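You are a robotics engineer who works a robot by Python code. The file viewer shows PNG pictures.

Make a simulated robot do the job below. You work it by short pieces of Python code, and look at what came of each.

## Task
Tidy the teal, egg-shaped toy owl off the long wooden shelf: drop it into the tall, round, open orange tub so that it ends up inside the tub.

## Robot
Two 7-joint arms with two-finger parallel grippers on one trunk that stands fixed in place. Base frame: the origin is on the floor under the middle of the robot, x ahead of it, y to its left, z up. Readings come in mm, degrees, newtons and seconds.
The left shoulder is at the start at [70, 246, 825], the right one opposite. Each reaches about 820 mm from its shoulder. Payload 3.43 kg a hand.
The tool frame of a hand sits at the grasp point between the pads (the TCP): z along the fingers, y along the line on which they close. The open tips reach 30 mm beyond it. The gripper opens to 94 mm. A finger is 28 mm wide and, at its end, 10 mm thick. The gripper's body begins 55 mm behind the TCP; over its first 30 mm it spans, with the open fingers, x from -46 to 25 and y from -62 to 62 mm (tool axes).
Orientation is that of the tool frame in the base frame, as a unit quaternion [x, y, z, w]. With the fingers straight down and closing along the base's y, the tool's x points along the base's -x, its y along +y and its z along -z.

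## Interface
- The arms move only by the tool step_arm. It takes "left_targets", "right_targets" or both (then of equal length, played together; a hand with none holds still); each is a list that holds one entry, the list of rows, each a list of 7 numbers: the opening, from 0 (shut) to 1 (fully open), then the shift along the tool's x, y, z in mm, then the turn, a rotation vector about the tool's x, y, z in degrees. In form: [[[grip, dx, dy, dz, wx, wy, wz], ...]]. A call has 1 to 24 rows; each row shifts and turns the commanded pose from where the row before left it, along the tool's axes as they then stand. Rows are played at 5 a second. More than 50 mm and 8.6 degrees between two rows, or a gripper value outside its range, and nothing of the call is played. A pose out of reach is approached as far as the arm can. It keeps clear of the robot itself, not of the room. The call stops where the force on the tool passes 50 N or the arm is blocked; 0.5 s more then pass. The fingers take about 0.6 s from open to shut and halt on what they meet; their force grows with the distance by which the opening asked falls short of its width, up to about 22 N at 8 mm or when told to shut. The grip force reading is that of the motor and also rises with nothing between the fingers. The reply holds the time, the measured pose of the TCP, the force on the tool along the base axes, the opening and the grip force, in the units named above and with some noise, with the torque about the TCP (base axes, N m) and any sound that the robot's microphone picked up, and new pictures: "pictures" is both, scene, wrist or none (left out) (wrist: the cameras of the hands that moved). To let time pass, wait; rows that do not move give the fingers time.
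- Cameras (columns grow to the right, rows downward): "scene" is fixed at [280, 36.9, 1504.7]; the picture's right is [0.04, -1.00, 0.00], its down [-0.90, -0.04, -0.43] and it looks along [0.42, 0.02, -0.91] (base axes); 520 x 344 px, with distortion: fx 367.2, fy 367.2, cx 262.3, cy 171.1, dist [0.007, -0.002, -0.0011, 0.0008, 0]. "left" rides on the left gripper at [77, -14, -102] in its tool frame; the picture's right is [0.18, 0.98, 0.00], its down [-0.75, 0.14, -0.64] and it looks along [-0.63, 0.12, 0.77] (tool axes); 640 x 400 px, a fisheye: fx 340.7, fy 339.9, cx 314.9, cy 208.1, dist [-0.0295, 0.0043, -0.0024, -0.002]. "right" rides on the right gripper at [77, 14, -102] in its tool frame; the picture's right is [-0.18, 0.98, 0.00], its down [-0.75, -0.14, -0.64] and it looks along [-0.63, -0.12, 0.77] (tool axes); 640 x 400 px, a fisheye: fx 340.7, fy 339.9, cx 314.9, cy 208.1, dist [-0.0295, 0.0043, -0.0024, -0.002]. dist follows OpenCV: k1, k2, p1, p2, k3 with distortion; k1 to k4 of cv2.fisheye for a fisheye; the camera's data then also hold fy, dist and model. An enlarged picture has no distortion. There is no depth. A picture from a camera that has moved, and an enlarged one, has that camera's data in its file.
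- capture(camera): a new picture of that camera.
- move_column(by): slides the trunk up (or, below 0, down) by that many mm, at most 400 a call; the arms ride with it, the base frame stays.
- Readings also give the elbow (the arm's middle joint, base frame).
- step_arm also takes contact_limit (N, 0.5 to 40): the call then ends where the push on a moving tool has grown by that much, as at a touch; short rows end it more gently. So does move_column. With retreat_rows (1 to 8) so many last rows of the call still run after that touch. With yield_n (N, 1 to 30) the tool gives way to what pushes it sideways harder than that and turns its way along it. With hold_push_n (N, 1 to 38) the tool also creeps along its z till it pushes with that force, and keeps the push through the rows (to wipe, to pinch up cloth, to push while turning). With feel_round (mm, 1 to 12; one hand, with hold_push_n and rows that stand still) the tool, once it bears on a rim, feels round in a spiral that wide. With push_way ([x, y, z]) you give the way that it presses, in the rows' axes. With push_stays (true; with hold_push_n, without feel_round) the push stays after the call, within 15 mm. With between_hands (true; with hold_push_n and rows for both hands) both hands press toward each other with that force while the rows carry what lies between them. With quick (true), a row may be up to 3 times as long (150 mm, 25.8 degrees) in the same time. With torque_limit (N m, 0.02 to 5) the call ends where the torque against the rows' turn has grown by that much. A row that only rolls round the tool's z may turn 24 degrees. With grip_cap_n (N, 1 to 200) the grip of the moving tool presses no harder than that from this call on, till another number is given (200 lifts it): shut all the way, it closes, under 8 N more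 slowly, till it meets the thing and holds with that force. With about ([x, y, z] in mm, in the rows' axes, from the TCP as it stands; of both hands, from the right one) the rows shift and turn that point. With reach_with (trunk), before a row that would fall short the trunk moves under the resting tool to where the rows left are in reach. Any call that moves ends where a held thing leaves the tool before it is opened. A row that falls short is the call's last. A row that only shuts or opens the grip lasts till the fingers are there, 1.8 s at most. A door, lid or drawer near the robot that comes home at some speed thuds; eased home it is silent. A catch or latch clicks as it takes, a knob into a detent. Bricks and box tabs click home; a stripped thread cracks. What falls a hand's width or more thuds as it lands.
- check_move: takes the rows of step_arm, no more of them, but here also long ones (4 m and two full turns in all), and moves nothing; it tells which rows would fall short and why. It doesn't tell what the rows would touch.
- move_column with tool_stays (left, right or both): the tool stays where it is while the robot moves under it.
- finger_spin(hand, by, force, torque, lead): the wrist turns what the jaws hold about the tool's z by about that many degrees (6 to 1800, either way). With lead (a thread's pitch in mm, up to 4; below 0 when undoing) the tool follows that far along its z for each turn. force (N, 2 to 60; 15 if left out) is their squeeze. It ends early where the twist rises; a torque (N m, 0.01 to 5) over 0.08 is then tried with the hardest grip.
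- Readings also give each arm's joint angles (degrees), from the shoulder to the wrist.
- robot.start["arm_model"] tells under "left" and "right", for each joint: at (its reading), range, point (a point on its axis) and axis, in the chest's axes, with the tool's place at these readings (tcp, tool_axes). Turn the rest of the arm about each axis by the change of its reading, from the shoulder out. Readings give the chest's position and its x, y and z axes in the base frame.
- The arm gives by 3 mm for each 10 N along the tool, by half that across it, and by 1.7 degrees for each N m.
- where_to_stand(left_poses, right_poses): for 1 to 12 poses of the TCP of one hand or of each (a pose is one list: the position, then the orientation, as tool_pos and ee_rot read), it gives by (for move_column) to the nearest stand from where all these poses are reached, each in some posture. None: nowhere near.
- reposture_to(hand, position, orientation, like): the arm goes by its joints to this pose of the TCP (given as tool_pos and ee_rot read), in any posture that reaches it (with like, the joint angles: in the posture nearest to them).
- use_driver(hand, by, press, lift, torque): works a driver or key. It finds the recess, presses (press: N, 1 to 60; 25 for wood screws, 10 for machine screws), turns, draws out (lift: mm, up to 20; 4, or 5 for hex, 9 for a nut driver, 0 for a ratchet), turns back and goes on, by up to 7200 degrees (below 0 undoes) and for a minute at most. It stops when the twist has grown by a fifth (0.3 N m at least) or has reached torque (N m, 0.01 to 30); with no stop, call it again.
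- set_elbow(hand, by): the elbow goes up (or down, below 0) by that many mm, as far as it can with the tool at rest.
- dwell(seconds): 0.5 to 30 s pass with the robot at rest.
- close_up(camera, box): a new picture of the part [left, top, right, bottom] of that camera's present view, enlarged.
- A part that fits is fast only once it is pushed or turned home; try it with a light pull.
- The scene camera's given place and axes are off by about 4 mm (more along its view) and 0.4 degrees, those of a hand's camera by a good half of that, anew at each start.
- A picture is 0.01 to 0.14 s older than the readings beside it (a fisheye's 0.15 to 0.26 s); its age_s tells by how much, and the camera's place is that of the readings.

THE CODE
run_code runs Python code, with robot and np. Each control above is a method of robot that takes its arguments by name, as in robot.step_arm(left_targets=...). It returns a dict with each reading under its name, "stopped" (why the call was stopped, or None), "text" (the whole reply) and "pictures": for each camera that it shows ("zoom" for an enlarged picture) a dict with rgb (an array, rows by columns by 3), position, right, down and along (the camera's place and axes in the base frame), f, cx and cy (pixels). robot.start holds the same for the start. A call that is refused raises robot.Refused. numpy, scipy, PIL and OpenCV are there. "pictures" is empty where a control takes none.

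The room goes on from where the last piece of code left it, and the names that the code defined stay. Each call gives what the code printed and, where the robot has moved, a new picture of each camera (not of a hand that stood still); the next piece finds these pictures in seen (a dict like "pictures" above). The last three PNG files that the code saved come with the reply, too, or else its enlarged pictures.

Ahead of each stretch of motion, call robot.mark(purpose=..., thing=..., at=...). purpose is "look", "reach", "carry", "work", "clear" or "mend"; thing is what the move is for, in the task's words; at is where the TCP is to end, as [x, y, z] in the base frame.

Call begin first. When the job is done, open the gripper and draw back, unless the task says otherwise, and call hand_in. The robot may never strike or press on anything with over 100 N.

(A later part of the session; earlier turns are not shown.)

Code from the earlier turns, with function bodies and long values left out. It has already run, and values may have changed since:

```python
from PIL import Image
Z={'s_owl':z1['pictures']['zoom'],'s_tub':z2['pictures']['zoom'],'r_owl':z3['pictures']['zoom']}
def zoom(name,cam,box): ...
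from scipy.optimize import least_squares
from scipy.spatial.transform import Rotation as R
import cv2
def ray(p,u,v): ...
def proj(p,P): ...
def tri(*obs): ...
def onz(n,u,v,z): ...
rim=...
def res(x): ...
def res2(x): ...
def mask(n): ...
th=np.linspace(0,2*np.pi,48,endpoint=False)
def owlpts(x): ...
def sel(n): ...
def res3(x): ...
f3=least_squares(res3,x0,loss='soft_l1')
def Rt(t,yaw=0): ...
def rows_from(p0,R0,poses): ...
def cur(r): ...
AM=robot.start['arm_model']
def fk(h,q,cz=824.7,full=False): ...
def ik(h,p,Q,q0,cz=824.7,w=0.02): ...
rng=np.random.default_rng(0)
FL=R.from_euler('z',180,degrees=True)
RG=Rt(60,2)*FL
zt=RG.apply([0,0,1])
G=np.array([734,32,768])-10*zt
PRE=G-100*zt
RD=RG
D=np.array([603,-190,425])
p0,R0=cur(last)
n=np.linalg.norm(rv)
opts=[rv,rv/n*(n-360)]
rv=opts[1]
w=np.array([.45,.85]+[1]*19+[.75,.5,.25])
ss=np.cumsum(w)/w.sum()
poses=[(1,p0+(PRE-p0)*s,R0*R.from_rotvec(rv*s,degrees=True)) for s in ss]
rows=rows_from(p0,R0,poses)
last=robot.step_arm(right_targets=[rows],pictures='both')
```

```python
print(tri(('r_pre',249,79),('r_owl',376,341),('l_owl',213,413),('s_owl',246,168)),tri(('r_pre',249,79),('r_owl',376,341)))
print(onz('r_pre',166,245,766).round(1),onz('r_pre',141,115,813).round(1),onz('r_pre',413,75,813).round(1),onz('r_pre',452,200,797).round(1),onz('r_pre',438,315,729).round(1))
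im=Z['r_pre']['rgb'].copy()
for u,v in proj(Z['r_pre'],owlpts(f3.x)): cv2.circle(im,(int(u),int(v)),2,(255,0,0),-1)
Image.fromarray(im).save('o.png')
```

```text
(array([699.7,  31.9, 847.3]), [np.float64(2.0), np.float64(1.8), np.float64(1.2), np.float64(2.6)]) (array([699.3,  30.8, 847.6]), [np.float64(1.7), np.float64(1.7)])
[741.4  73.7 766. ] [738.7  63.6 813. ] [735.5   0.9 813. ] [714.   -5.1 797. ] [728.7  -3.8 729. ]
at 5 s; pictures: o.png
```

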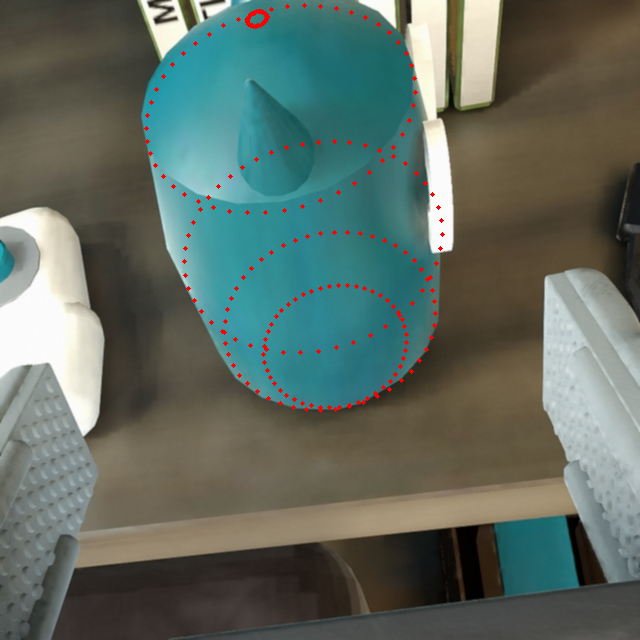

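```python
p0,R0=cur(last)
G=np.array([734.5,32.5,768])-10*zt
w=np.array([.5,1,1,1,.8,.5,.2]);ss=np.cumsum(w)/w.sum()
poses=[(1,p0+(G-p0)*s,R0) for s in ss]+[(1,G,R0),(0,G,R0)]
last=robot.step_arm(right_targets=[rows_from(p0,R0,poses)],pictures='both');print(last['text'])
```

```text
t: 8.2
left_tool_pos: [557.2, 210.8, 1020.3]
left_ee_rot: [0.001, 1.0, 0.0, 0.001]
left_contact_force: [0.1, 0.2, -0.3]
left_mean force: [-0.26, 0.08, 0.11]
left_wrist_torque: [0.0, -0.01, -0.02]
left_opening: 94.0
left_grip_force: 0.0
left_joint angles: [141.4, 1.2, 19.0, 25.8, 55.0, -158.5, 77.0]
left_elbow: [272.7, 245.1, 1036.4]
right_tool_pos: [726.0, 31.4, 772.4]
right_ee_rot: [0.866, 0.013, 0.499, -0.01]
right_contact_force: [0.4, 0.5, 0.5]
right_mean force: [0.22, -0.13, -0.09]
right_wrist_torque: [-0.02, 0.01, -0.02]
right_opening: 0.0
right_grip_force: 16.7
right_joint angles: [109.9, 1.8, 66.2, 62.9, 42.3, 61.5, 62.7]
right_elbow: [347.9, -226.7, 916.2]
right joints allow a turn about the tool's z of: [160.0, -250.0]
trunk travel left (down, up): [-405.0, 435.0]
chest position: [0.9, 0.6, 824.7]
chest axes: [[1.0, 0.0, -0.0002], [0.0, 1.0, -0.0001], [0.0002, 0.0001, 1.0]]
at 8 s; pictures: scene, right
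```

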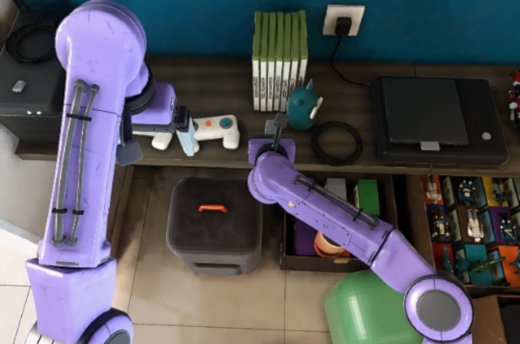

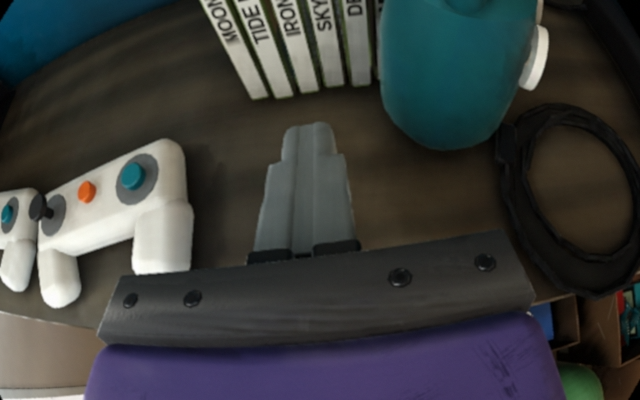

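```python
zoom('s2','scene',[245,65,345,145])
zoom('r2','right',[240,0,600,280])
zoom('l2','left',[50,100,200,250])
```

```text
s2 {'position': array([ 280. ,   36.9, 1504.7]), 'right': array([ 0.0419, -0.9991,  0.    ]), 'down': array([-0.9043, -0.0379, -0.4252]), 'along': array([ 0.4248,  0.0178, -0.9051]), 'f': 1593.4, 'cx': 118.1, 'cy': 459.6, 'age_s': 0.049} (347, 520, 3)
r2 {'position': array([677. ,  15.3, 890.4]), 'right': array([-0.0611, -0.985 , -0.1614]), 'down': array([-0.9375,  0.1121, -0.3295]), 'along': array([ 0.3426,  0.1312, -0.9303]), 'f': 364.9, 'cx': 95.2, 'cy': 464.7, 'age_s': 0.165} (640, 640, 3)
l2 {'position': array([ 480.1,  195.8, 1122.1]), 'right': array([-0.184 ,  0.9829, -0.    ]), 'down': array([0.7525, 0.1409, 0.6433]), 'along': array([ 0.6324,  0.1184, -0.7656]), 'f': 891.9, 'cx': 954.6, 'cy': 443.0, 'age_s': 0.173} (640, 640, 3)
at 8 s; pictures: s2.png, r2.png, l2.png
```

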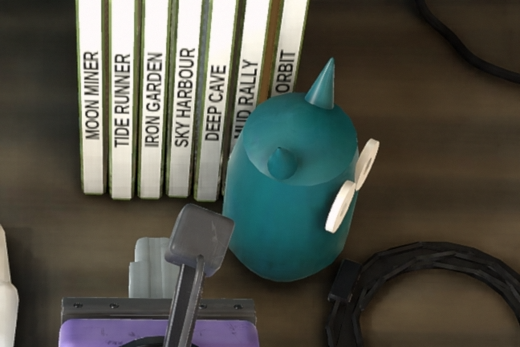

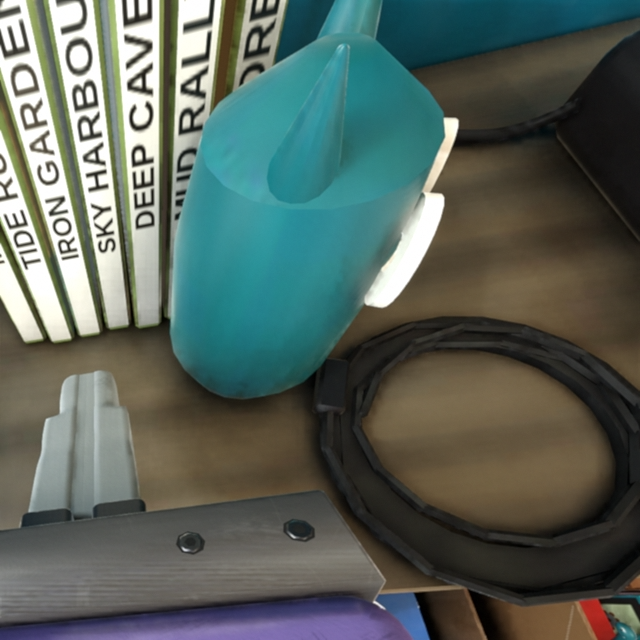

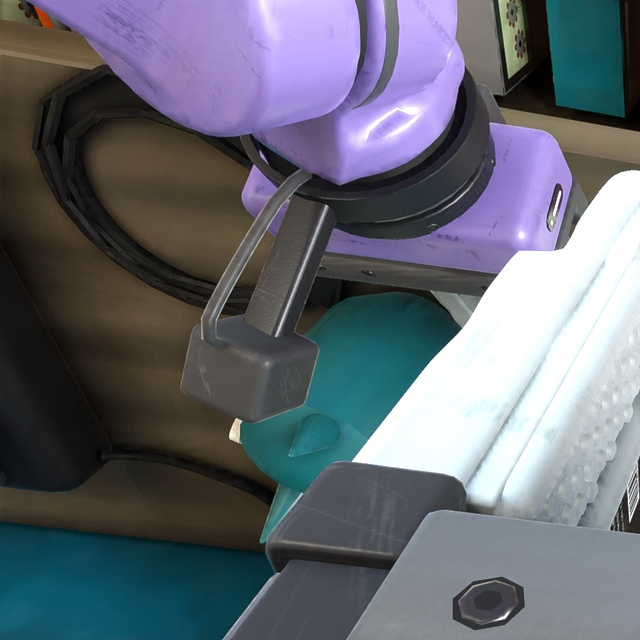

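```python
print('near ear',tri(('s2',280,148),('r2',343,44),('l2',289,457)))
print('far ear',tri(('s2',333,57),('l2',262,543)),onz('s2',333,57,845).round(1),onz('s2',280,148,845).round(1),onz('s_owl',251,56,845).round(1),onz('s_owl',246,168,845).round(1))
print('near eye',tri(('s2',341,206),('r2',408,250)))
print('fingertip',tri(('s2',152,238),('r2',90,372)))
print('body edge corner',tri(('s2',256,297),('r2',323,491)))
print('cable plug',onz('s2',345,280,725).round(1),onz('s_owl',432,194,725).round(1),'case',onz('s2',81,194,712).round(1),onz('s_owl',168,108,712).round(1))
# finger outline in tool frame from the pre-grasp picture
pp=np.array([638.5,30.2,823.2]);Rp=R.from_quat([0.867,0.014,0.498,-0.009])
def ontool(n,u,v,y):
    o,d=ray(Z[n],u,v);o=Rp.inv().apply(o-pp);d=Rp.inv().apply(d);return (o+d*(y-o[1])/d[1]).round(1)
print([ontool('r_pre',u,v,47) for u,v in [(546,276),(543,405),(570,460),(600,570),(635,440)]])
print([ontool('r_pre',u,v,-47) for u,v in [(48,365),(98,470),(80,535),(55,635),(0,470)]])
Z['s2b']=zoom('s2b','scene',[245,65,345,145])
```

```text
near ear (array([761.3, -24.5, 850.6]), [np.float64(1.0), np.float64(0.8), np.float64(0.2)])
far ear (array([819.9, -51.7, 849.4]), [np.float64(1.2), np.float64(1.2)]) [825.  -51.9 845. ] [766.3 -24.3 845. ] [767.2  34.  845. ] [700.6  34.5 845. ]
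near eye (array([758.8, -59.9, 806. ]), [np.float64(0.5), np.float64(0.5)])
fingertip (array([789.5,  38.3, 725.2]), [np.float64(1.1), np.float64(1.1)])
body edge corner (array([691.8, -14.5, 823.7]), [np.float64(0.3), np.float64(0.3)])
cable plug [764.5 -72.4 725. ] [764.2 -72.5 725. ] case [826.   81.9 712. ] [825.5  81.8 712. ]
[array([16.1, 47. , 27.2]), array([-11.4,  47. ,  28. ]), array([-10.3,  47. ,   8. ]), array([-18.7,  47. , -11.6]), array([ 13.9,  47. , -20.4])]
[array([ 14.8, -47. ,  29.2]), array([-11.8, -47. ,  30.2]), array([-13.3, -47. ,  10.7]), array([-15.9, -47. , -13. ]), array([ 13.4, -47. ,  -2.9])]
s2b {'position': array([ 280. ,   36.9, 1504.7]), 'right': array([ 0.0419, -0.9991,  0.    ]), 'down': array([-0.9043, -0.0379, -0.4252]), 'along': array([ 0.4248,  0.0178, -0.9051]), 'f': 1593.4, 'cx': 118.1, 'cy': 459.6, 'age_s': 0.049} (347, 520, 3)
at 8 s; pictures: s2b.png
```

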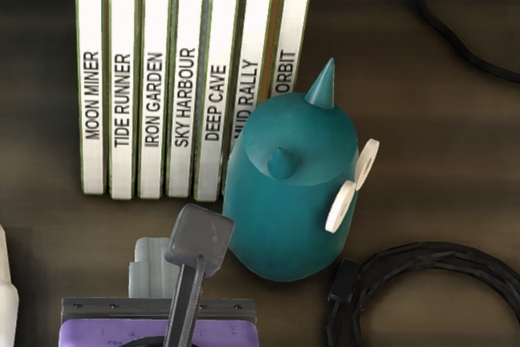

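```python
def model(x):
    cx,cy,z0,yaw=x[:4];Q=R.from_euler('z',yaw,degrees=True)
    zs=[0,17,68,102,121];rs=[25,35,37,31,2]
    body=np.concatenate([np.stack([r*np.cos(th),r*np.sin(th),0*th+z],1) for z,r in zip(zs,rs)])
    eyes=np.concatenate([np.stack([e+15*np.cos(th[::2]),0*th[::2]-37,86+15*np.sin(th[::2])],1) for e in (-17.5,17.5)])
    ears=np.array([[-33.5,0,135],[33.5,0,135]])
    return [Q.apply(a)+[cx,cy,z0] for a in (body,eyes,ears)]
def overlay(x,names,fn='o.png'):
    ims=[]
    for n in names:
        im=Z[n]['rgb'].copy()
        for P,c,r in zip(model(x),[(255,0,0),(0,0,255),(255,255,0)],[1,2,3]):
            for u,v in proj(Z[n],P): cv2.circle(im,(int(u),int(v)),r,c,-1)
        ims.append(cv2.copyMakeBorder(im,0,640-im.shape[0],0,0,0))
    Image.fromarray(np.hstack(ims)).save(fn)
overlay([734,32.5,712,1.5],['s_owl','r_pre','r_owl'],'o1.png')
overlay([792,-39,712,-25],['s2','r2','l2'],'o2.png')
```

```text
at 8 s; pictures: o1.png, o2.png
```

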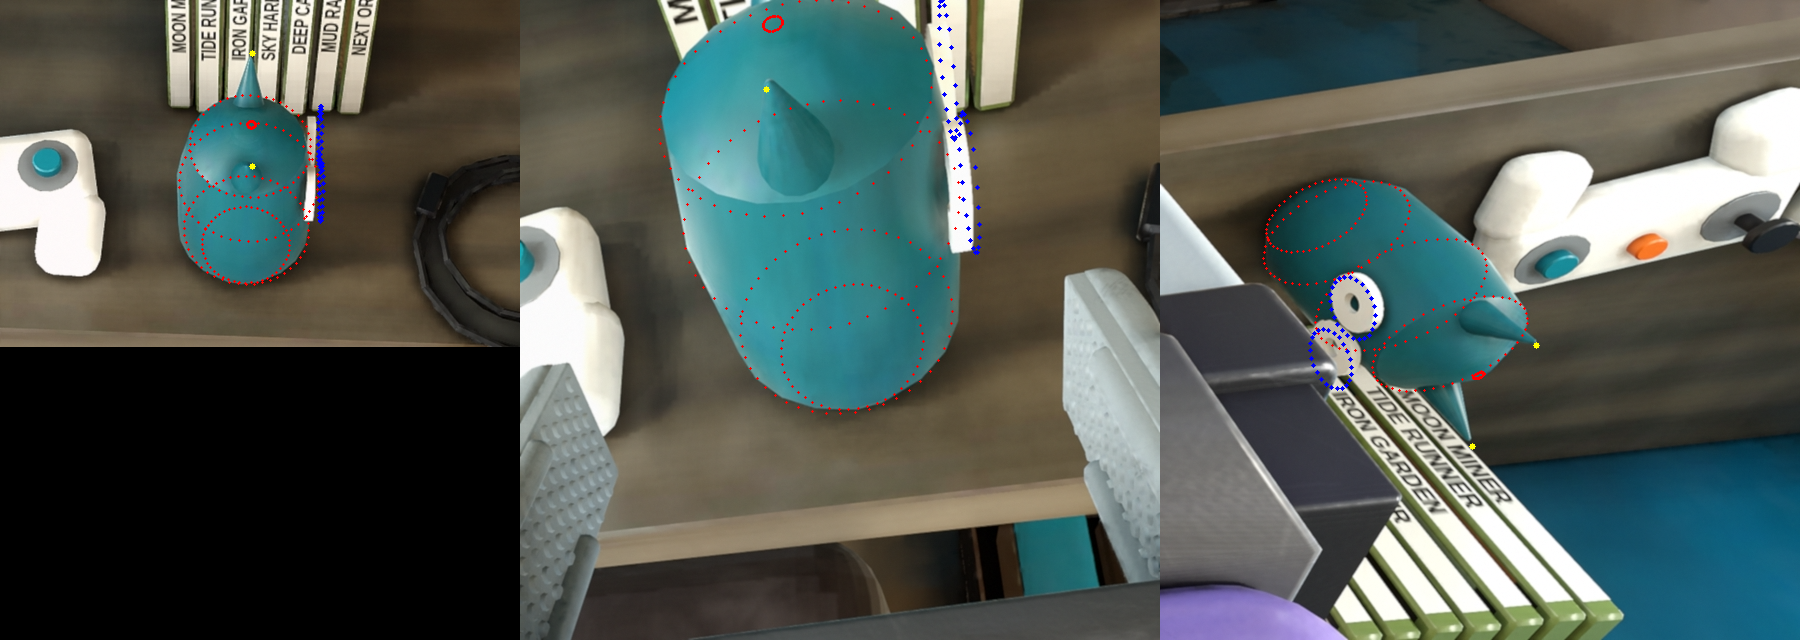

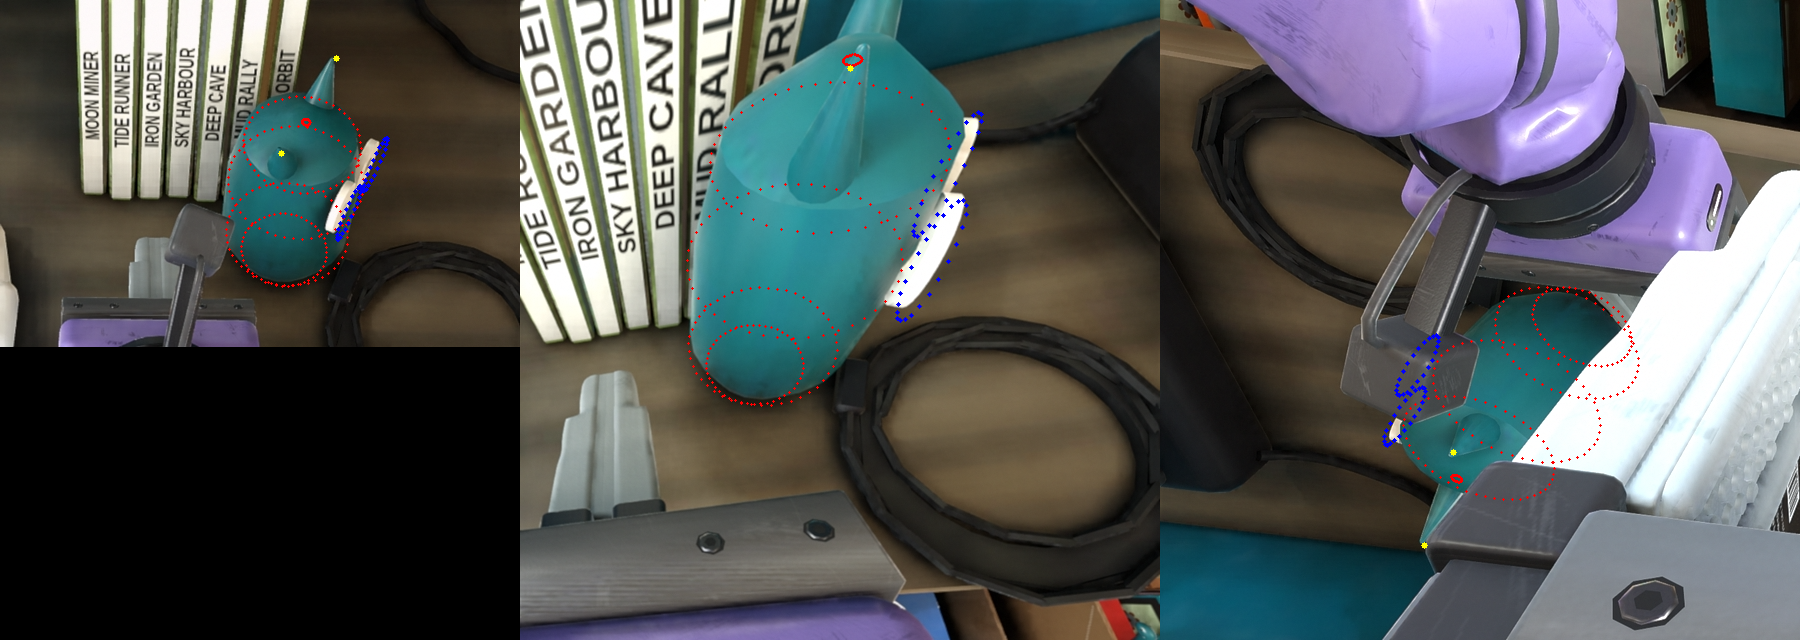

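```python
from scipy.spatial.transform import Slerp
from math import comb
def bez(P,s):
    P=np.array(P,float);n=len(P)-1;return sum(comb(n,i)*s**i*(1-s)**(n-i)*P[i] for i in range(n+1))
OW=np.array([793,-39,714,-25.])
RG2=Rt(65,3)*FL; z2=RG2.apply([0,0,1]); G2=np.array([793,-39,762])-9*z2; PRE2=G2-88*z2
for a in model(OW):
    T=RG2.inv().apply(a-G2); m=T[:,0]<27; m2=(abs(T[:,0])<17)&(T[:,2]<31)
    print(T[m][:,2].min() if m.any() else None, (T[m2][:,1].min(),T[m2][:,1].max()) if m2.any() else None)
print('tips',[(G2+RG2.apply([x,y,30])).round() for x in (-14,14) for y in (-57,57)])
p0,R0=cur(last);sl=Slerp([0,1],R.concatenate([R0,RG2]))
w=np.array([.6,1,1,1,1,1,.7,.35]);ss=np.cumsum(w)/w.sum();ss[-1]=1
gs=[0,.25,.55,.85,1,1,1,1]
poses=[(g,bez([p0,p0-50*zt,PRE2-20*z2,PRE2],s),sl(s)) for g,s in zip(gs,ss)]
for g,p,Q in poses: print(g,p.round(),(p+Q.apply([14,47*g+10,30])).round())
c=robot.check_move(right_targets=[rows_from(p0,R0,poses+[(1,G2,RG2)])])['text'];print(c)
if 'every row' in c:
    robot.mark(purpose='mend',thing='teal toy owl',at=[float(v) for v in G2])
    last=robot.step_arm(right_targets=[rows_from(p0,R0,poses)],pictures='both');print(last['text'])
    zoom('r3','right',[190,0,450,260]);zoom('s3','scene',[250,65,370,165])
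    overlay(OW,['s3','r3'])
```

```text
-32.96532572116891 (np.float64(-36.492567256877564), np.float64(36.82965933958563))
-50.37118525097178 (np.float64(17.411235145238848), np.float64(29.432806471329453))
None None
tips [array([803.,  19., 740.]), array([809., -95., 740.]), array([815.,  19., 766.]), array([821., -95., 766.])]
0 [715.  29. 779.] [749.  20. 776.]
0.25 [703.  20. 788.] [736.  -1. 786.]
0.55 [695.   5. 796.] [730. -29. 794.]
0.85 [692. -12. 802.] [727. -60. 800.]
1 [693. -27. 805.] [729. -83. 804.]
1 [698. -39. 805.] [734. -94. 805.]
1 [702. -43. 804.] [738. -98. 804.]
1 [705. -44. 803.] [741. -99. 803.]
every row is in reach
t: 10.2
left_tool_pos: [557.2, 210.8, 1020.3]
left_ee_rot: [0.001, 1.0, 0.0, 0.001]
left_contact_force: [0.0, -0.6, 0.0]
left_wrist_torque: [-0.04, 0.0, 0.03]
left_opening: 94.0
left_grip_force: 0.0
left_joint angles: [141.4, 1.2, 19.0, 25.8, 55.0, -158.5, 77.0]
left_elbow: [272.7, 245.1, 1036.4]
right_tool_pos: [704.6, -43.9, 805.5]
right_ee_rot: [0.843, 0.021, 0.538, -0.011]
right_contact_force: [0.0, 0.4, 0.8]
right_wrist_torque: [0.02, 0.02, -0.01]
right_opening: 94.2
right_grip_force: 0.2
right_joint angles: [117.2, 18.0, 63.8, 83.3, 34.1, 60.9, 69.6]
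right_elbow: [324.7, -310.2, 944.3]
right joints allow a turn about the tool's z of: [160.0, -210.0]
trunk travel left (down, up): [-405.0, 435.0]
chest position: [0.9, 0.5, 824.7]
chest axes: [[1.0, 0.0, -0.0002], [0.0, 1.0, 0.0], [0.0002, 0.0, 1.0]]
r3 {'position': array([646.7, -58.7, 917.3]), 'right': array([-0.0322, -0.9862, -0.1625]), 'down': array([-0.9058,  0.0975, -0.4122]), 'along': array([ 0.4224,  0.1339, -0.8964]), 'f': 672.5, 'cx': 305.4, 'cy': 523.0, 'age_s': 0.181} (640, 640, 3)
s3 {'position': array([ 280. ,   36.9, 1504.7]), 'right': array([ 0.0419, -0.9991,  0.    ]), 'down': array([-0.9043, -0.0379, -0.4252]), 'along': array([ 0.4248,  0.0178, -0.9051]), 'f': 1274.7, 'cx': 94.6, 'cy': 367.7, 'age_s': 0.065} (347, 520, 3)
at 10 s; pictures: scene, right, r3.png, s3.png, o.png
```

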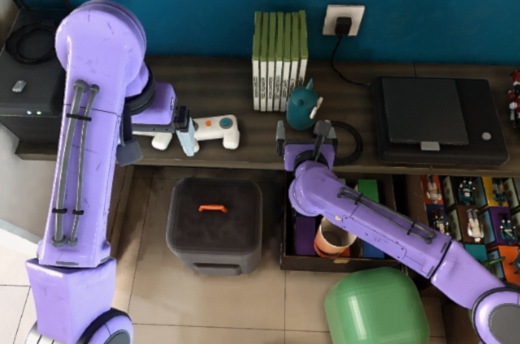

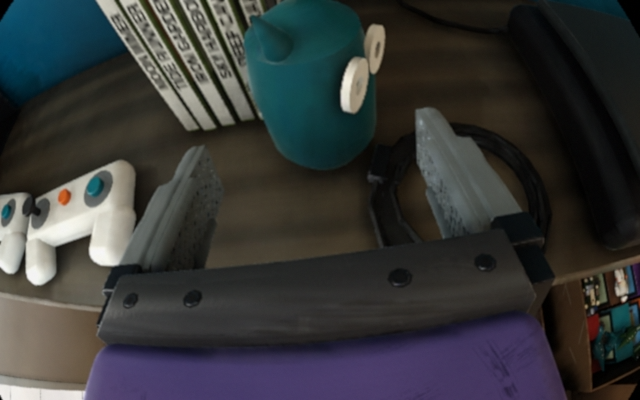

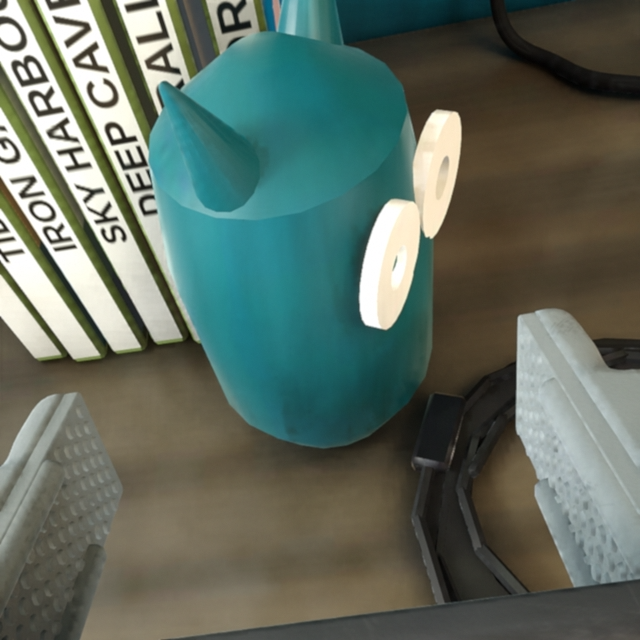

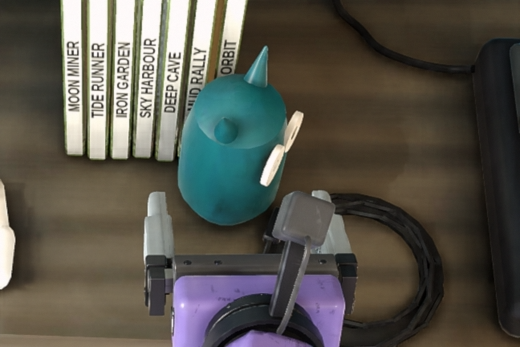

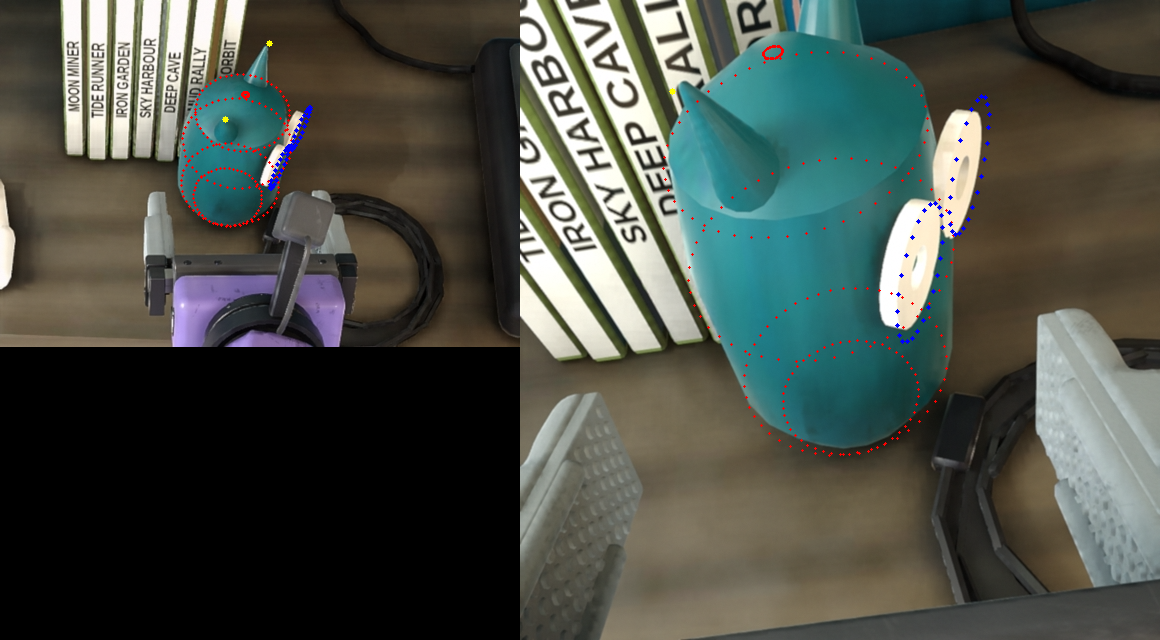

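```python
G2=np.array([793.5,-38.3,761])-9*z2
w=np.array([.5,1,1,1,.8,.55,.3,.12]);ss=np.cumsum(w)/w.sum()
poses=[(1,PRE2+(G2-PRE2)*s,RG2) for s in ss]
robot.mark(purpose='reach',thing='teal toy owl',at=[float(v) for v in G2])
last=robot.step_arm(right_targets=[rows_from(PRE2,RG2,poses)],pictures='both')
def show(r): print('\n'.join(l for l in r['text'].split('\n') if not l.startswith(('left','chest','trunk'))))
show(last)
zoom('s4','scene',[255,65,355,155])
```

```text
t: 12.0
right_tool_pos: [785.2, -37.9, 768.0]
right_ee_rot: [0.843, 0.021, 0.537, -0.011]
right_contact_force: [-0.1, 0.5, -0.6]
right_wrist_torque: [0.01, 0.02, 0.02]
right_opening: 94.2
right_grip_force: 0.0
right_joint angles: [105.2, 7.2, 65.7, 56.1, 39.9, 48.9, 62.2]
right_elbow: [354.0, -255.2, 888.4]
right joints allow a turn about the tool's z of: [150.0, -250.0]
s4 {'position': array([ 280. ,   36.9, 1504.7]), 'right': array([ 0.0419, -0.9991,  0.    ]), 'down': array([-0.9043, -0.0379, -0.4252]), 'along': array([ 0.4248,  0.0178, -0.9051]), 'f': 1416.4, 'cx': 95.3, 'cy': 408.6, 'age_s': 0.049} (347, 520, 3)
at 12 s; pictures: scene, right, s4.png
```

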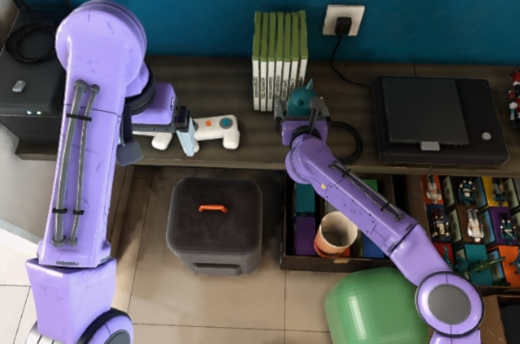

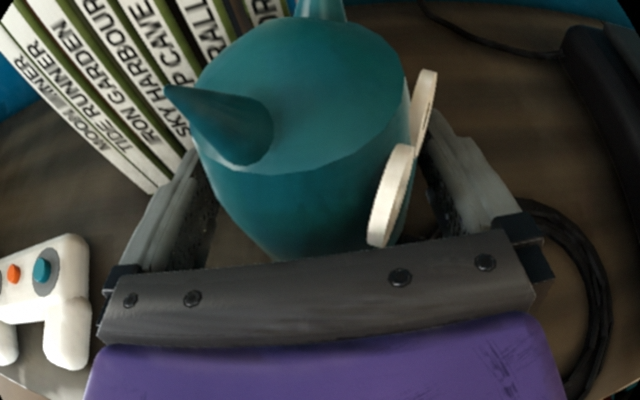

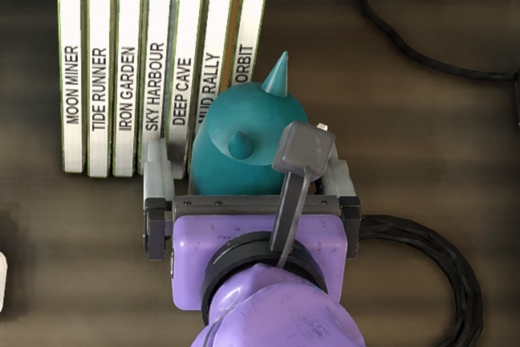

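```python
last=robot.step_arm(right_targets=[[[0,0,0,0,0,0,0]]],grip_cap_n=14,pictures='both');show(last)
```

```text
t: 13.5
right_tool_pos: [785.3, -37.8, 767.9]
right_ee_rot: [0.843, 0.023, 0.537, -0.012]
right_contact_force: [-1.0, -0.6, -0.1]
right_mean force: [-0.07, 0.29, -0.15]
right_wrist_torque: [0.01, 0.03, 0.0]
right_opening: 72.8
right_grip_force: 12.8
right_joint angles: [105.2, 7.3, 65.8, 56.1, 40.1, 48.7, 61.9]
right_elbow: [354.0, -255.2, 888.4]
right joints allow a turn about the tool's z of: [150.0, -250.0]
at 14 s; pictures: scene, right
```

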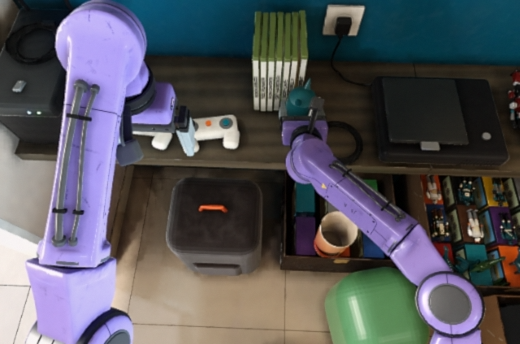

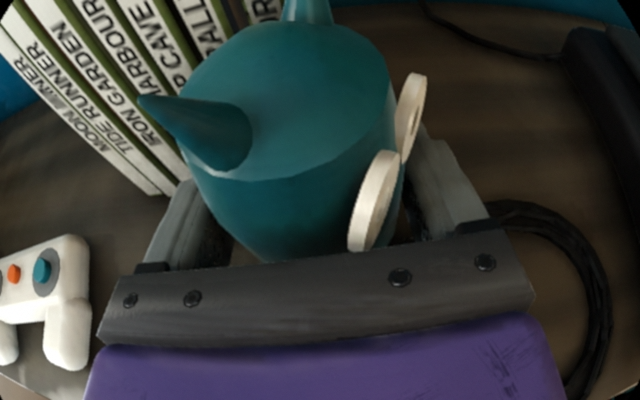

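```python
RD=RG2; D=np.array([604,-190.5,423])
L=G2+[-35,-3,45]
w=np.array([.4,.8,1,1,.7]);ss=np.cumsum(w)/w.sum()
poses=[(0,bez([G2,G2+[-6,0,40],L],s),RG2) for s in ss]
robot.mark(purpose='carry',thing='teal toy owl',at=[float(v) for v in D])
last=robot.step_arm(right_targets=[rows_from(G2,RG2,poses)],pictures='both');show(last)
zoom('s5','scene',[250,60,360,160]);zoom('l5','left',[50,100,200,250])
```

```text
t: 15.0
right_tool_pos: [751.0, -43.4, 812.6]
right_ee_rot: [0.843, 0.023, 0.537, -0.012]
right_contact_force: [0.2, -1.3, -0.9]
right_wrist_torque: [0.0, 0.0, 0.03]
right_opening: 72.8
right_grip_force: 12.4
right_joint angles: [112.8, 13.0, 65.8, 68.7, 40.1, 54.9, 62.2]
right_elbow: [339.8, -282.2, 927.2]
right joints allow a turn about the tool's z of: [160.0, -260.0]
s5 {'position': array([ 280. ,   36.9, 1504.7]), 'right': array([ 0.0419, -0.9991,  0.    ]), 'down': array([-0.9043, -0.0379, -0.4252]), 'along': array([ 0.4248,  0.0178, -0.9051]), 'f': 1274.7, 'cx': 111.9, 'cy': 384.9, 'age_s': 0.065} (347, 520, 3)
l5 {'position': array([ 480.1,  195.7, 1122.1]), 'right': array([-0.1839,  0.9829, -0.    ]), 'down': array([0.7527, 0.1409, 0.6431]), 'along': array([ 0.6322,  0.1183, -0.7657]), 'f': 891.9, 'cx': 954.6, 'cy': 443.0, 'age_s': 0.188} (640, 640, 3)
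at 15 s; pictures: scene, right, s5.png, l5.png
```

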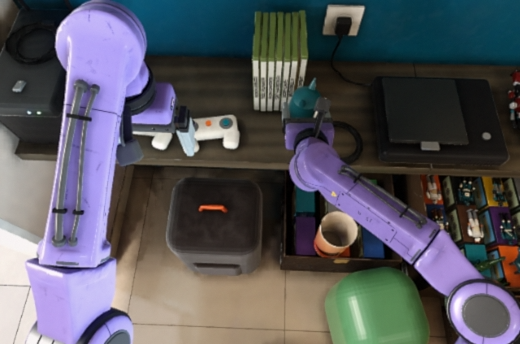

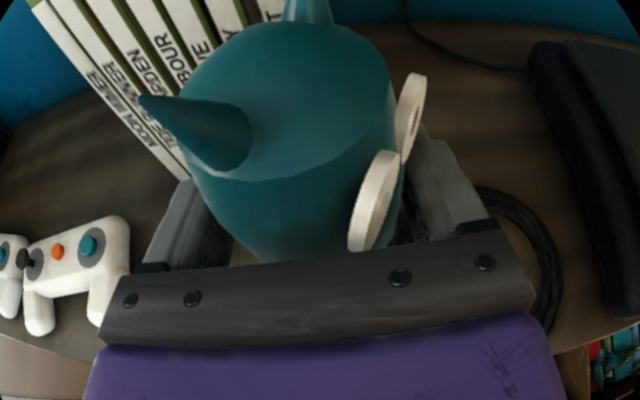

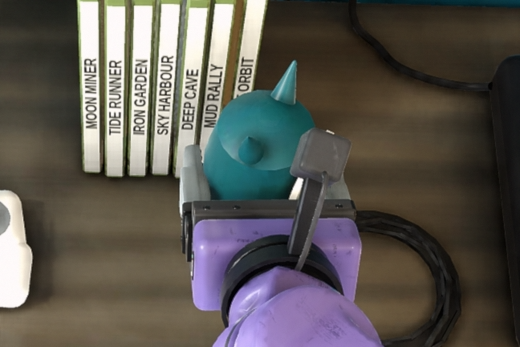

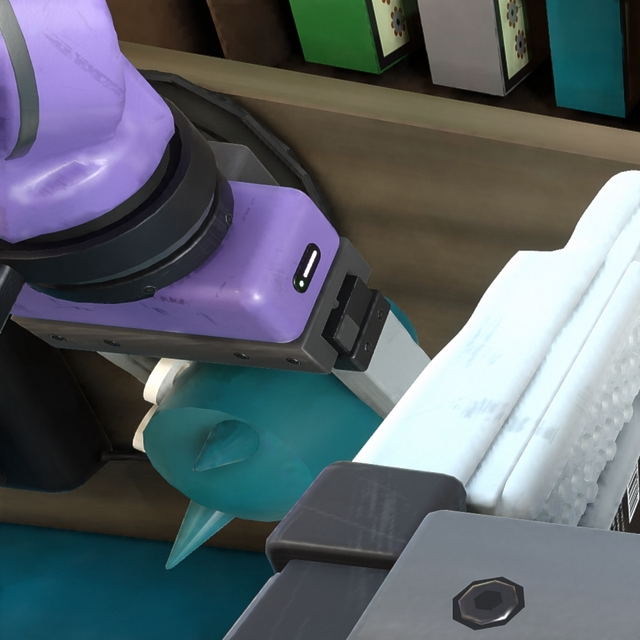

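```python
Z['r5']=seen['right'];pm,_=cur(last)
e1=tri(('s5',251,137),('l5',194,470),('r5',138,99));e2=tri(('s5',295,60),('l5',167,569));print(e1,e2,(e1[0]+e2[0])/2-pm)
H=np.array([603,-190,487.])
def path(ctrl,w):
    t=np.linspace(0,1,400);P=np.array([bez(ctrl,s) for s in t]);d=np.r_[0,np.cumsum(np.linalg.norm(np.diff(P,axis=0),axis=1))]
    w=np.array(w,float);return [bez(ctrl,np.interp(s*d[-1],d,t)) for s in np.cumsum(w)/w.sum()]
pts=path([L,[620,-70,830],[540,-130,830],[603,-190,620],H],[.35,.7]+[1]*11+[.8,.55,.3,.12])
print(np.round(pts))
rows=rows_from(L,RG2,[(0,p,RD) for p in pts])
c=robot.check_move(right_targets=[rows])['text'];print(c)
ok=all((p[2]-56>730) or (p[0]+48<660) for p in pts);print(ok)
if ok and 'every row' in c:
    last=robot.step_arm(right_targets=[rows],pictures='both');show(last)
    zoom('s6','scene',[300,190,380,270]);zoom('l6','left',[80,0,200,100])
```

```text
(array([730.4, -25.2, 892. ]), [np.float64(0.5), np.float64(0.2), np.float64(0.5)]) (array([787.2, -52.4, 892.7]), [np.float64(0.6), np.float64(0.6)]) [ 7.8   4.6  79.75]
[[ 738.  -44.  812.]
 [ 715.  -51.  815.]
 [ 682.  -62.  817.]
 [ 650.  -76.  814.]
 [ 622.  -94.  802.]
 [ 602. -113.  780.]
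 [ 592. -130.  751.]
 [ 588. -144.  719.]
 [ 588. -156.  686.]
 [ 589. -166.  652.]
 [ 592. -174.  618.]
 [ 596. -181.  584.]
 [ 600. -186.  549.]
 [ 602. -189.  521.]
 [ 603. -190.  502.]
 [ 603. -190.  491.]
 [ 603. -190.  487.]]
every row is in reach
True
t: 18.8
right_tool_pos: [603.1, -190.0, 487.7]
right_ee_rot: [0.843, 0.024, 0.537, -0.013]
right_contact_force: [-0.5, 0.1, -0.5]
right_wrist_torque: [0.0, 0.02, 0.0]
right_opening: 72.7
right_grip_force: 12.6
right_joint angles: [89.8, 37.7, 45.6, 100.4, -25.3, 64.0, 109.4]
right_elbow: [314.5, -407.3, 801.6]
right joints allow a turn about the tool's z of: [130.0, -180.0]
s6 {'position': array([ 280. ,   36.9, 1504.7]), 'right': array([ 0.0419, -0.9991,  0.    ]), 'down': array([-0.9043, -0.0379, -0.4252]), 'along': array([ 0.4248,  0.0178, -0.9051]), 'f': 1591.8, 'cx': -76.6, 'cy': -82.1, 'age_s': 0.064} (347, 520, 3)
l6 {'position': array([ 480.2,  195.6, 1122.1]), 'right': array([-1.840e-01,  9.829e-01,  3.000e-04]), 'down': array([0.7525, 0.1407, 0.6433]), 'along': array([ 0.6324,  0.1185, -0.7656]), 'f': 952.5, 'cx': 988.8, 'cy': 923.2, 'age_s': 0.188} (640, 640, 3)
at 19 s; pictures: scene, right, s6.png, l6.png
```

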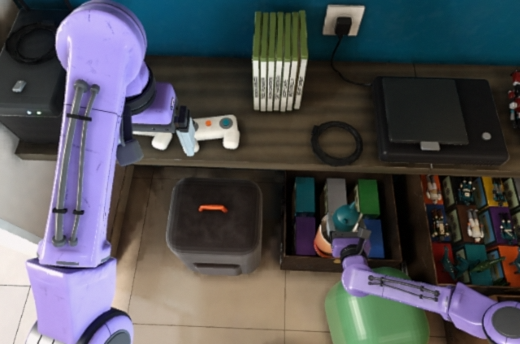

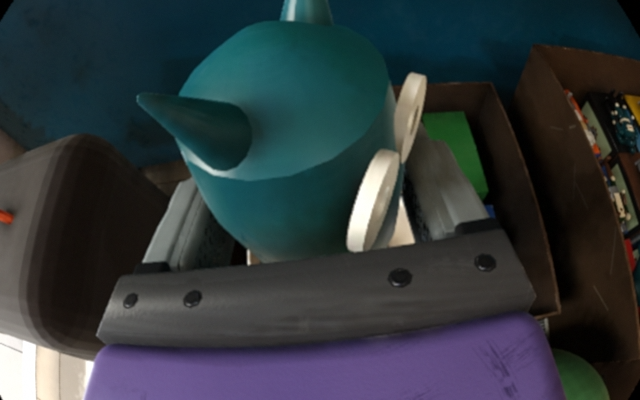

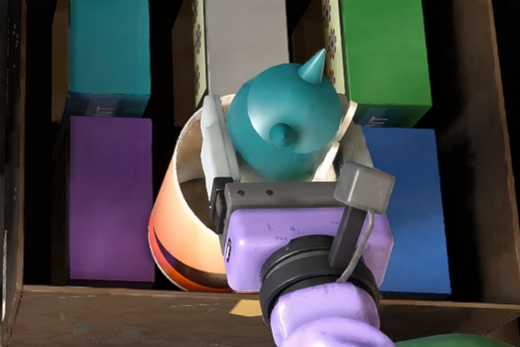

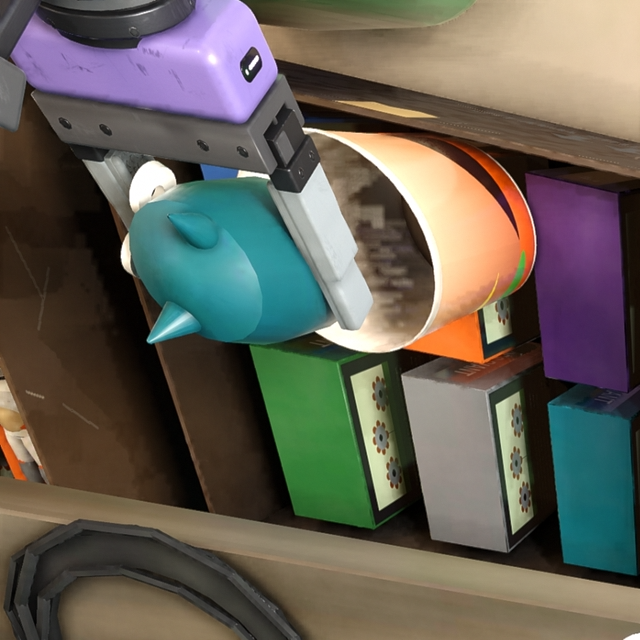

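```python
pm2,_=cur(last)
E=np.array([e1[0],e2[0]])-pm+pm2
print('expected',E.round(1));print(tri(('s6',282,133),('l6',168,216)),tri(('s6',324,48),('l6',147,342)))
offs={'s6':np.mean(np.array([[282,133],[324,48]])-proj(Z['s6'],E),0),'l6':np.mean(np.array([[168,216],[147,342]])-proj(Z['l6'],E),0)};print(offs)
def fitrim(names,corr):
    def r(x):
        o=[]
        for n in names:
            d=np.zeros(2)
            if corr and n[0] in 'sl': d=offs[n[0]+'6']*Z[n]['f']/Z[n[0]+'6']['f']
            for u,v in rim[n]:
                P=onz(n,u-d[0],v-d[1],x[2]);o.append(np.hypot(P[0]-x[0],P[1]-x[1])-x[3])
        return o
    return least_squares(r,[612,-190,395,57],loss='soft_l1').x.round(1)
rim['l_tub']=[(240,104),(179,180),(325,341),(394,265),(205,258),(260,318),(195,130)]
for names in (['s_tub2','l_tub'],['s_tub2','l_tub','r_tub']):
    print(names,fitrim(names,0),fitrim(names,1))
Z['r6']=seen['right'];print(onz('r6',413,243,395).round(1),onz('r6',403,200,395).round(1))
```

```text
expected [[ 582.5 -171.8  567.1]
 [ 639.3 -199.   567.8]]
(array([ 580.8, -167.6,  579.3]), [np.float64(0.8), np.float64(0.8)]) (array([ 637.2, -196.7,  578. ]), [np.float64(0.8), np.float64(0.8)])
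{'s6': array([-1.53461083, -1.98225935]), 'l6': array([-9.90365012,  1.16245726])}
['s_tub2', 'l_tub'] [ 610.1 -184.6  406.9   57.2] [ 613.2 -189.3  387.2   58.3]
['s_tub2', 'l_tub', 'r_tub'] [ 612.2 -190.1  393.2   58. ] [ 613.3 -189.7  386.2   58.3]
[ 610.4 -237.4  395. ] [ 640.8 -234.8  395. ]
at 19 s; pictures: none, as the robot has not moved
```

```python
D=np.array([604.5,-189,421.])
w=np.array([.5,1,1,1,.8,.5,.2]);ss=np.cumsum(w)/w.sum()
last=robot.step_arm(right_targets=[rows_from(H,RD,[(0,H+(D-H)*s,RD) for s in ss])],pictures='both');show(last)
zoom('s7','scene',[300,190,380,270]);zoom('l7','left',[80,0,200,100])
```

```text
t: 20.5
right_tool_pos: [605.9, -189.6, 422.9]
right_ee_rot: [0.843, 0.023, 0.537, -0.012]
right_contact_force: [0.6, -0.6, -0.7]
right_wrist_torque: [-0.02, 0.03, -0.02]
right_opening: 72.7
right_grip_force: 13.3
right_joint angles: [79.9, 32.2, 46.0, 89.1, -31.2, 63.0, 116.2]
right_elbow: [317.5, -382.4, 760.2]
right joints allow a turn about the tool's z of: [120.0, -350.0]
s7 {'position': array([ 280. ,   36.9, 1504.7]), 'right': array([ 0.0419, -0.9991,  0.    ]), 'down': array([-0.9043, -0.0379, -0.4252]), 'along': array([ 0.4248,  0.0178, -0.9051]), 'f': 1591.8, 'cx': -76.6, 'cy': -82.1, 'age_s': 0.081} (347, 520, 3)
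l7 {'position': array([ 480.2,  195.7, 1122.1]), 'right': array([-1.840e-01,  9.829e-01,  2.000e-04]), 'down': array([0.7525, 0.1408, 0.6434]), 'along': array([ 0.6324,  0.1185, -0.7655]), 'f': 952.5, 'cx': 988.8, 'cy': 923.2, 'age_s': 0.204} (640, 640, 3)
at 21 s; pictures: scene, right, s7.png, l7.png
```

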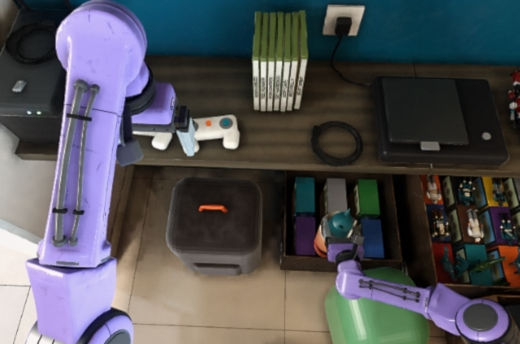

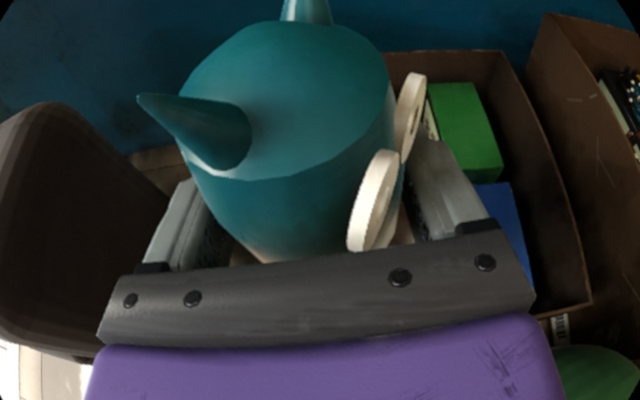

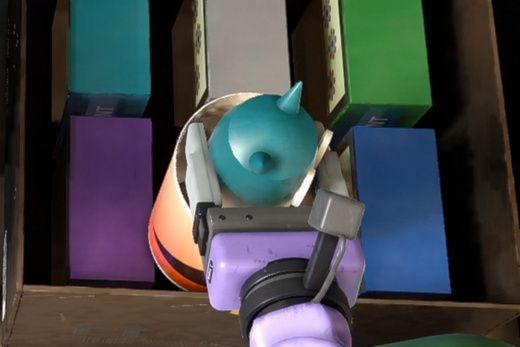

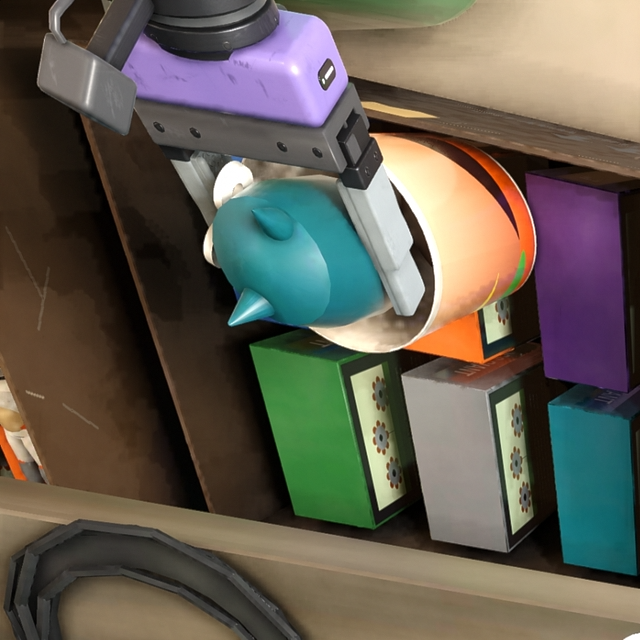

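```python
U=np.array([545,-195,560.])
robot.mark(purpose='clear',thing='teal toy owl',at=[float(v) for v in U])
last=robot.step_arm(right_targets=[[[1,0,0,0,0,0,0]]],pictures='both');show(last)
zoom('s8','scene',[300,190,380,270]);
```

```text
t: 25.7
right_tool_pos: [606.0, -189.7, 422.8]
right_ee_rot: [0.843, 0.023, 0.537, -0.013]
right_contact_force: [-0.4, -0.2, -0.4]
right_mean force: [0.1, -0.23, 0.1]
right_wrist_torque: [0.06, 0.0, -0.05]
right_opening: 84.4
right_grip_force: 0.0
right_joint angles: [79.9, 32.2, 46.0, 89.0, -31.2, 62.9, 116.3]
right_elbow: [317.5, -382.4, 760.2]
right joints allow a turn about the tool's z of: [120.0, -350.0]
heard: thud
s8 {'position': array([ 280. ,   36.9, 1504.7]), 'right': array([ 0.0419, -0.9991,  0.    ]), 'down': array([-0.9043, -0.0379, -0.4252]), 'along': array([ 0.4248,  0.0178, -0.9051]), 'f': 1591.8, 'cx': -76.6, 'cy': -82.1, 'age_s': 0.094} (347, 520, 3)
at 26 s; pictures: scene, right, s8.png
```

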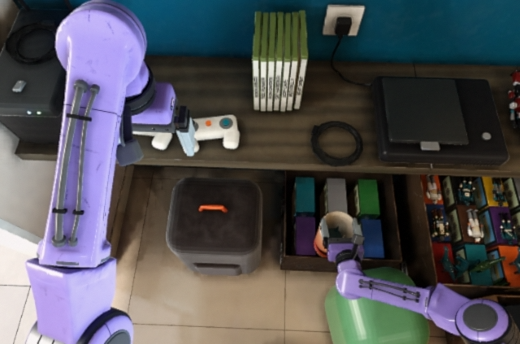

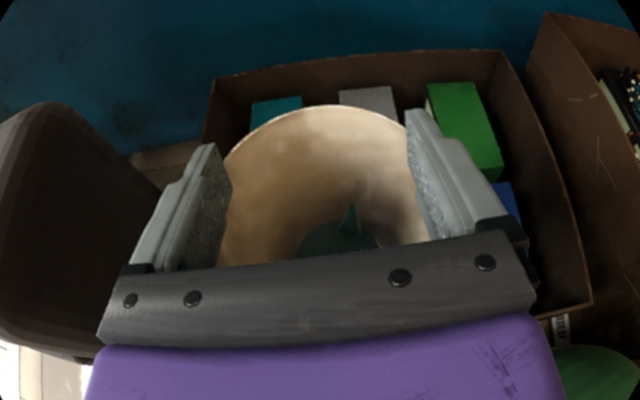

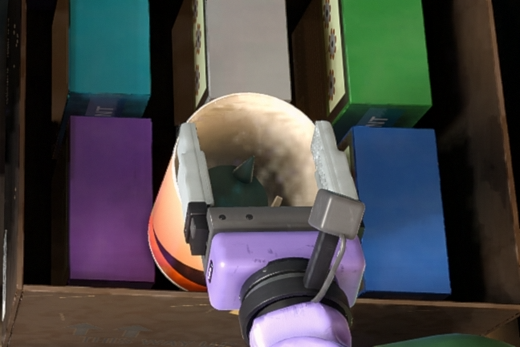

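```python
U=np.array([520,-205,570.])
pts=path([D,D+[-5,0,80],U],[.3,.7,1,1,1,1,.7,.3])
last=robot.step_arm(right_targets=[rows_from(D,RD,[(g,p,RD) for g,p in zip([.9,.9]+[1]*6,pts)])],pictures='both');show(last)
zoom('s9','scene',[270,165,420,285]);zoom('s10','scene',[170,0,400,190]);zoom('r9','right',[220,110,440,290]);
```

```text
t: 29.9
right_tool_pos: [520.8, -204.7, 570.9]
right_ee_rot: [0.844, 0.021, 0.536, -0.015]
right_contact_force: [-0.4, 0.4, -2.1]
right_wrist_torque: [0.01, 0.02, 0.0]
right_opening: 84.6
right_grip_force: 0.0
right_joint angles: [104.7, 53.7, 40.0, 127.9, -26.1, 73.9, 97.6]
right_elbow: [256.1, -467.1, 851.7]
right joints allow a turn about the tool's z of: [90.0, -180.0]
s9 {'position': array([ 280. ,   36.9, 1504.7]), 'right': array([ 0.0419, -0.9991,  0.    ]), 'down': array([-0.9043, -0.0379, -0.4252]), 'along': array([ 0.4248,  0.0178, -0.9051]), 'f': 1060.8, 'cx': 21.6, 'cy': 17.5, 'age_s': 0.103} (347, 520, 3)
s10 {'position': array([ 280. ,   36.9, 1504.7]), 'right': array([ 0.0419, -0.9991,  0.    ]), 'down': array([-0.9043, -0.0379, -0.4252]), 'along': array([ 0.4248,  0.0178, -0.9051]), 'f': 671.7, 'cx': 218.6, 'cy': 312.0, 'age_s': 0.073} (347, 520, 3)
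r9 {'position': array([ 460. , -222.1,  683.3]), 'right': array([-0.0279, -0.9851, -0.1698]), 'down': array([-0.9064,  0.0965, -0.4111]), 'along': array([ 0.4213,  0.1426, -0.8956]), 'f': 920.1, 'cx': 272.4, 'cy': 344.9, 'age_s': 0.192} (640, 640, 3)
at 30 s; pictures: scene, right, s9.png, s10.png, r9.png
```

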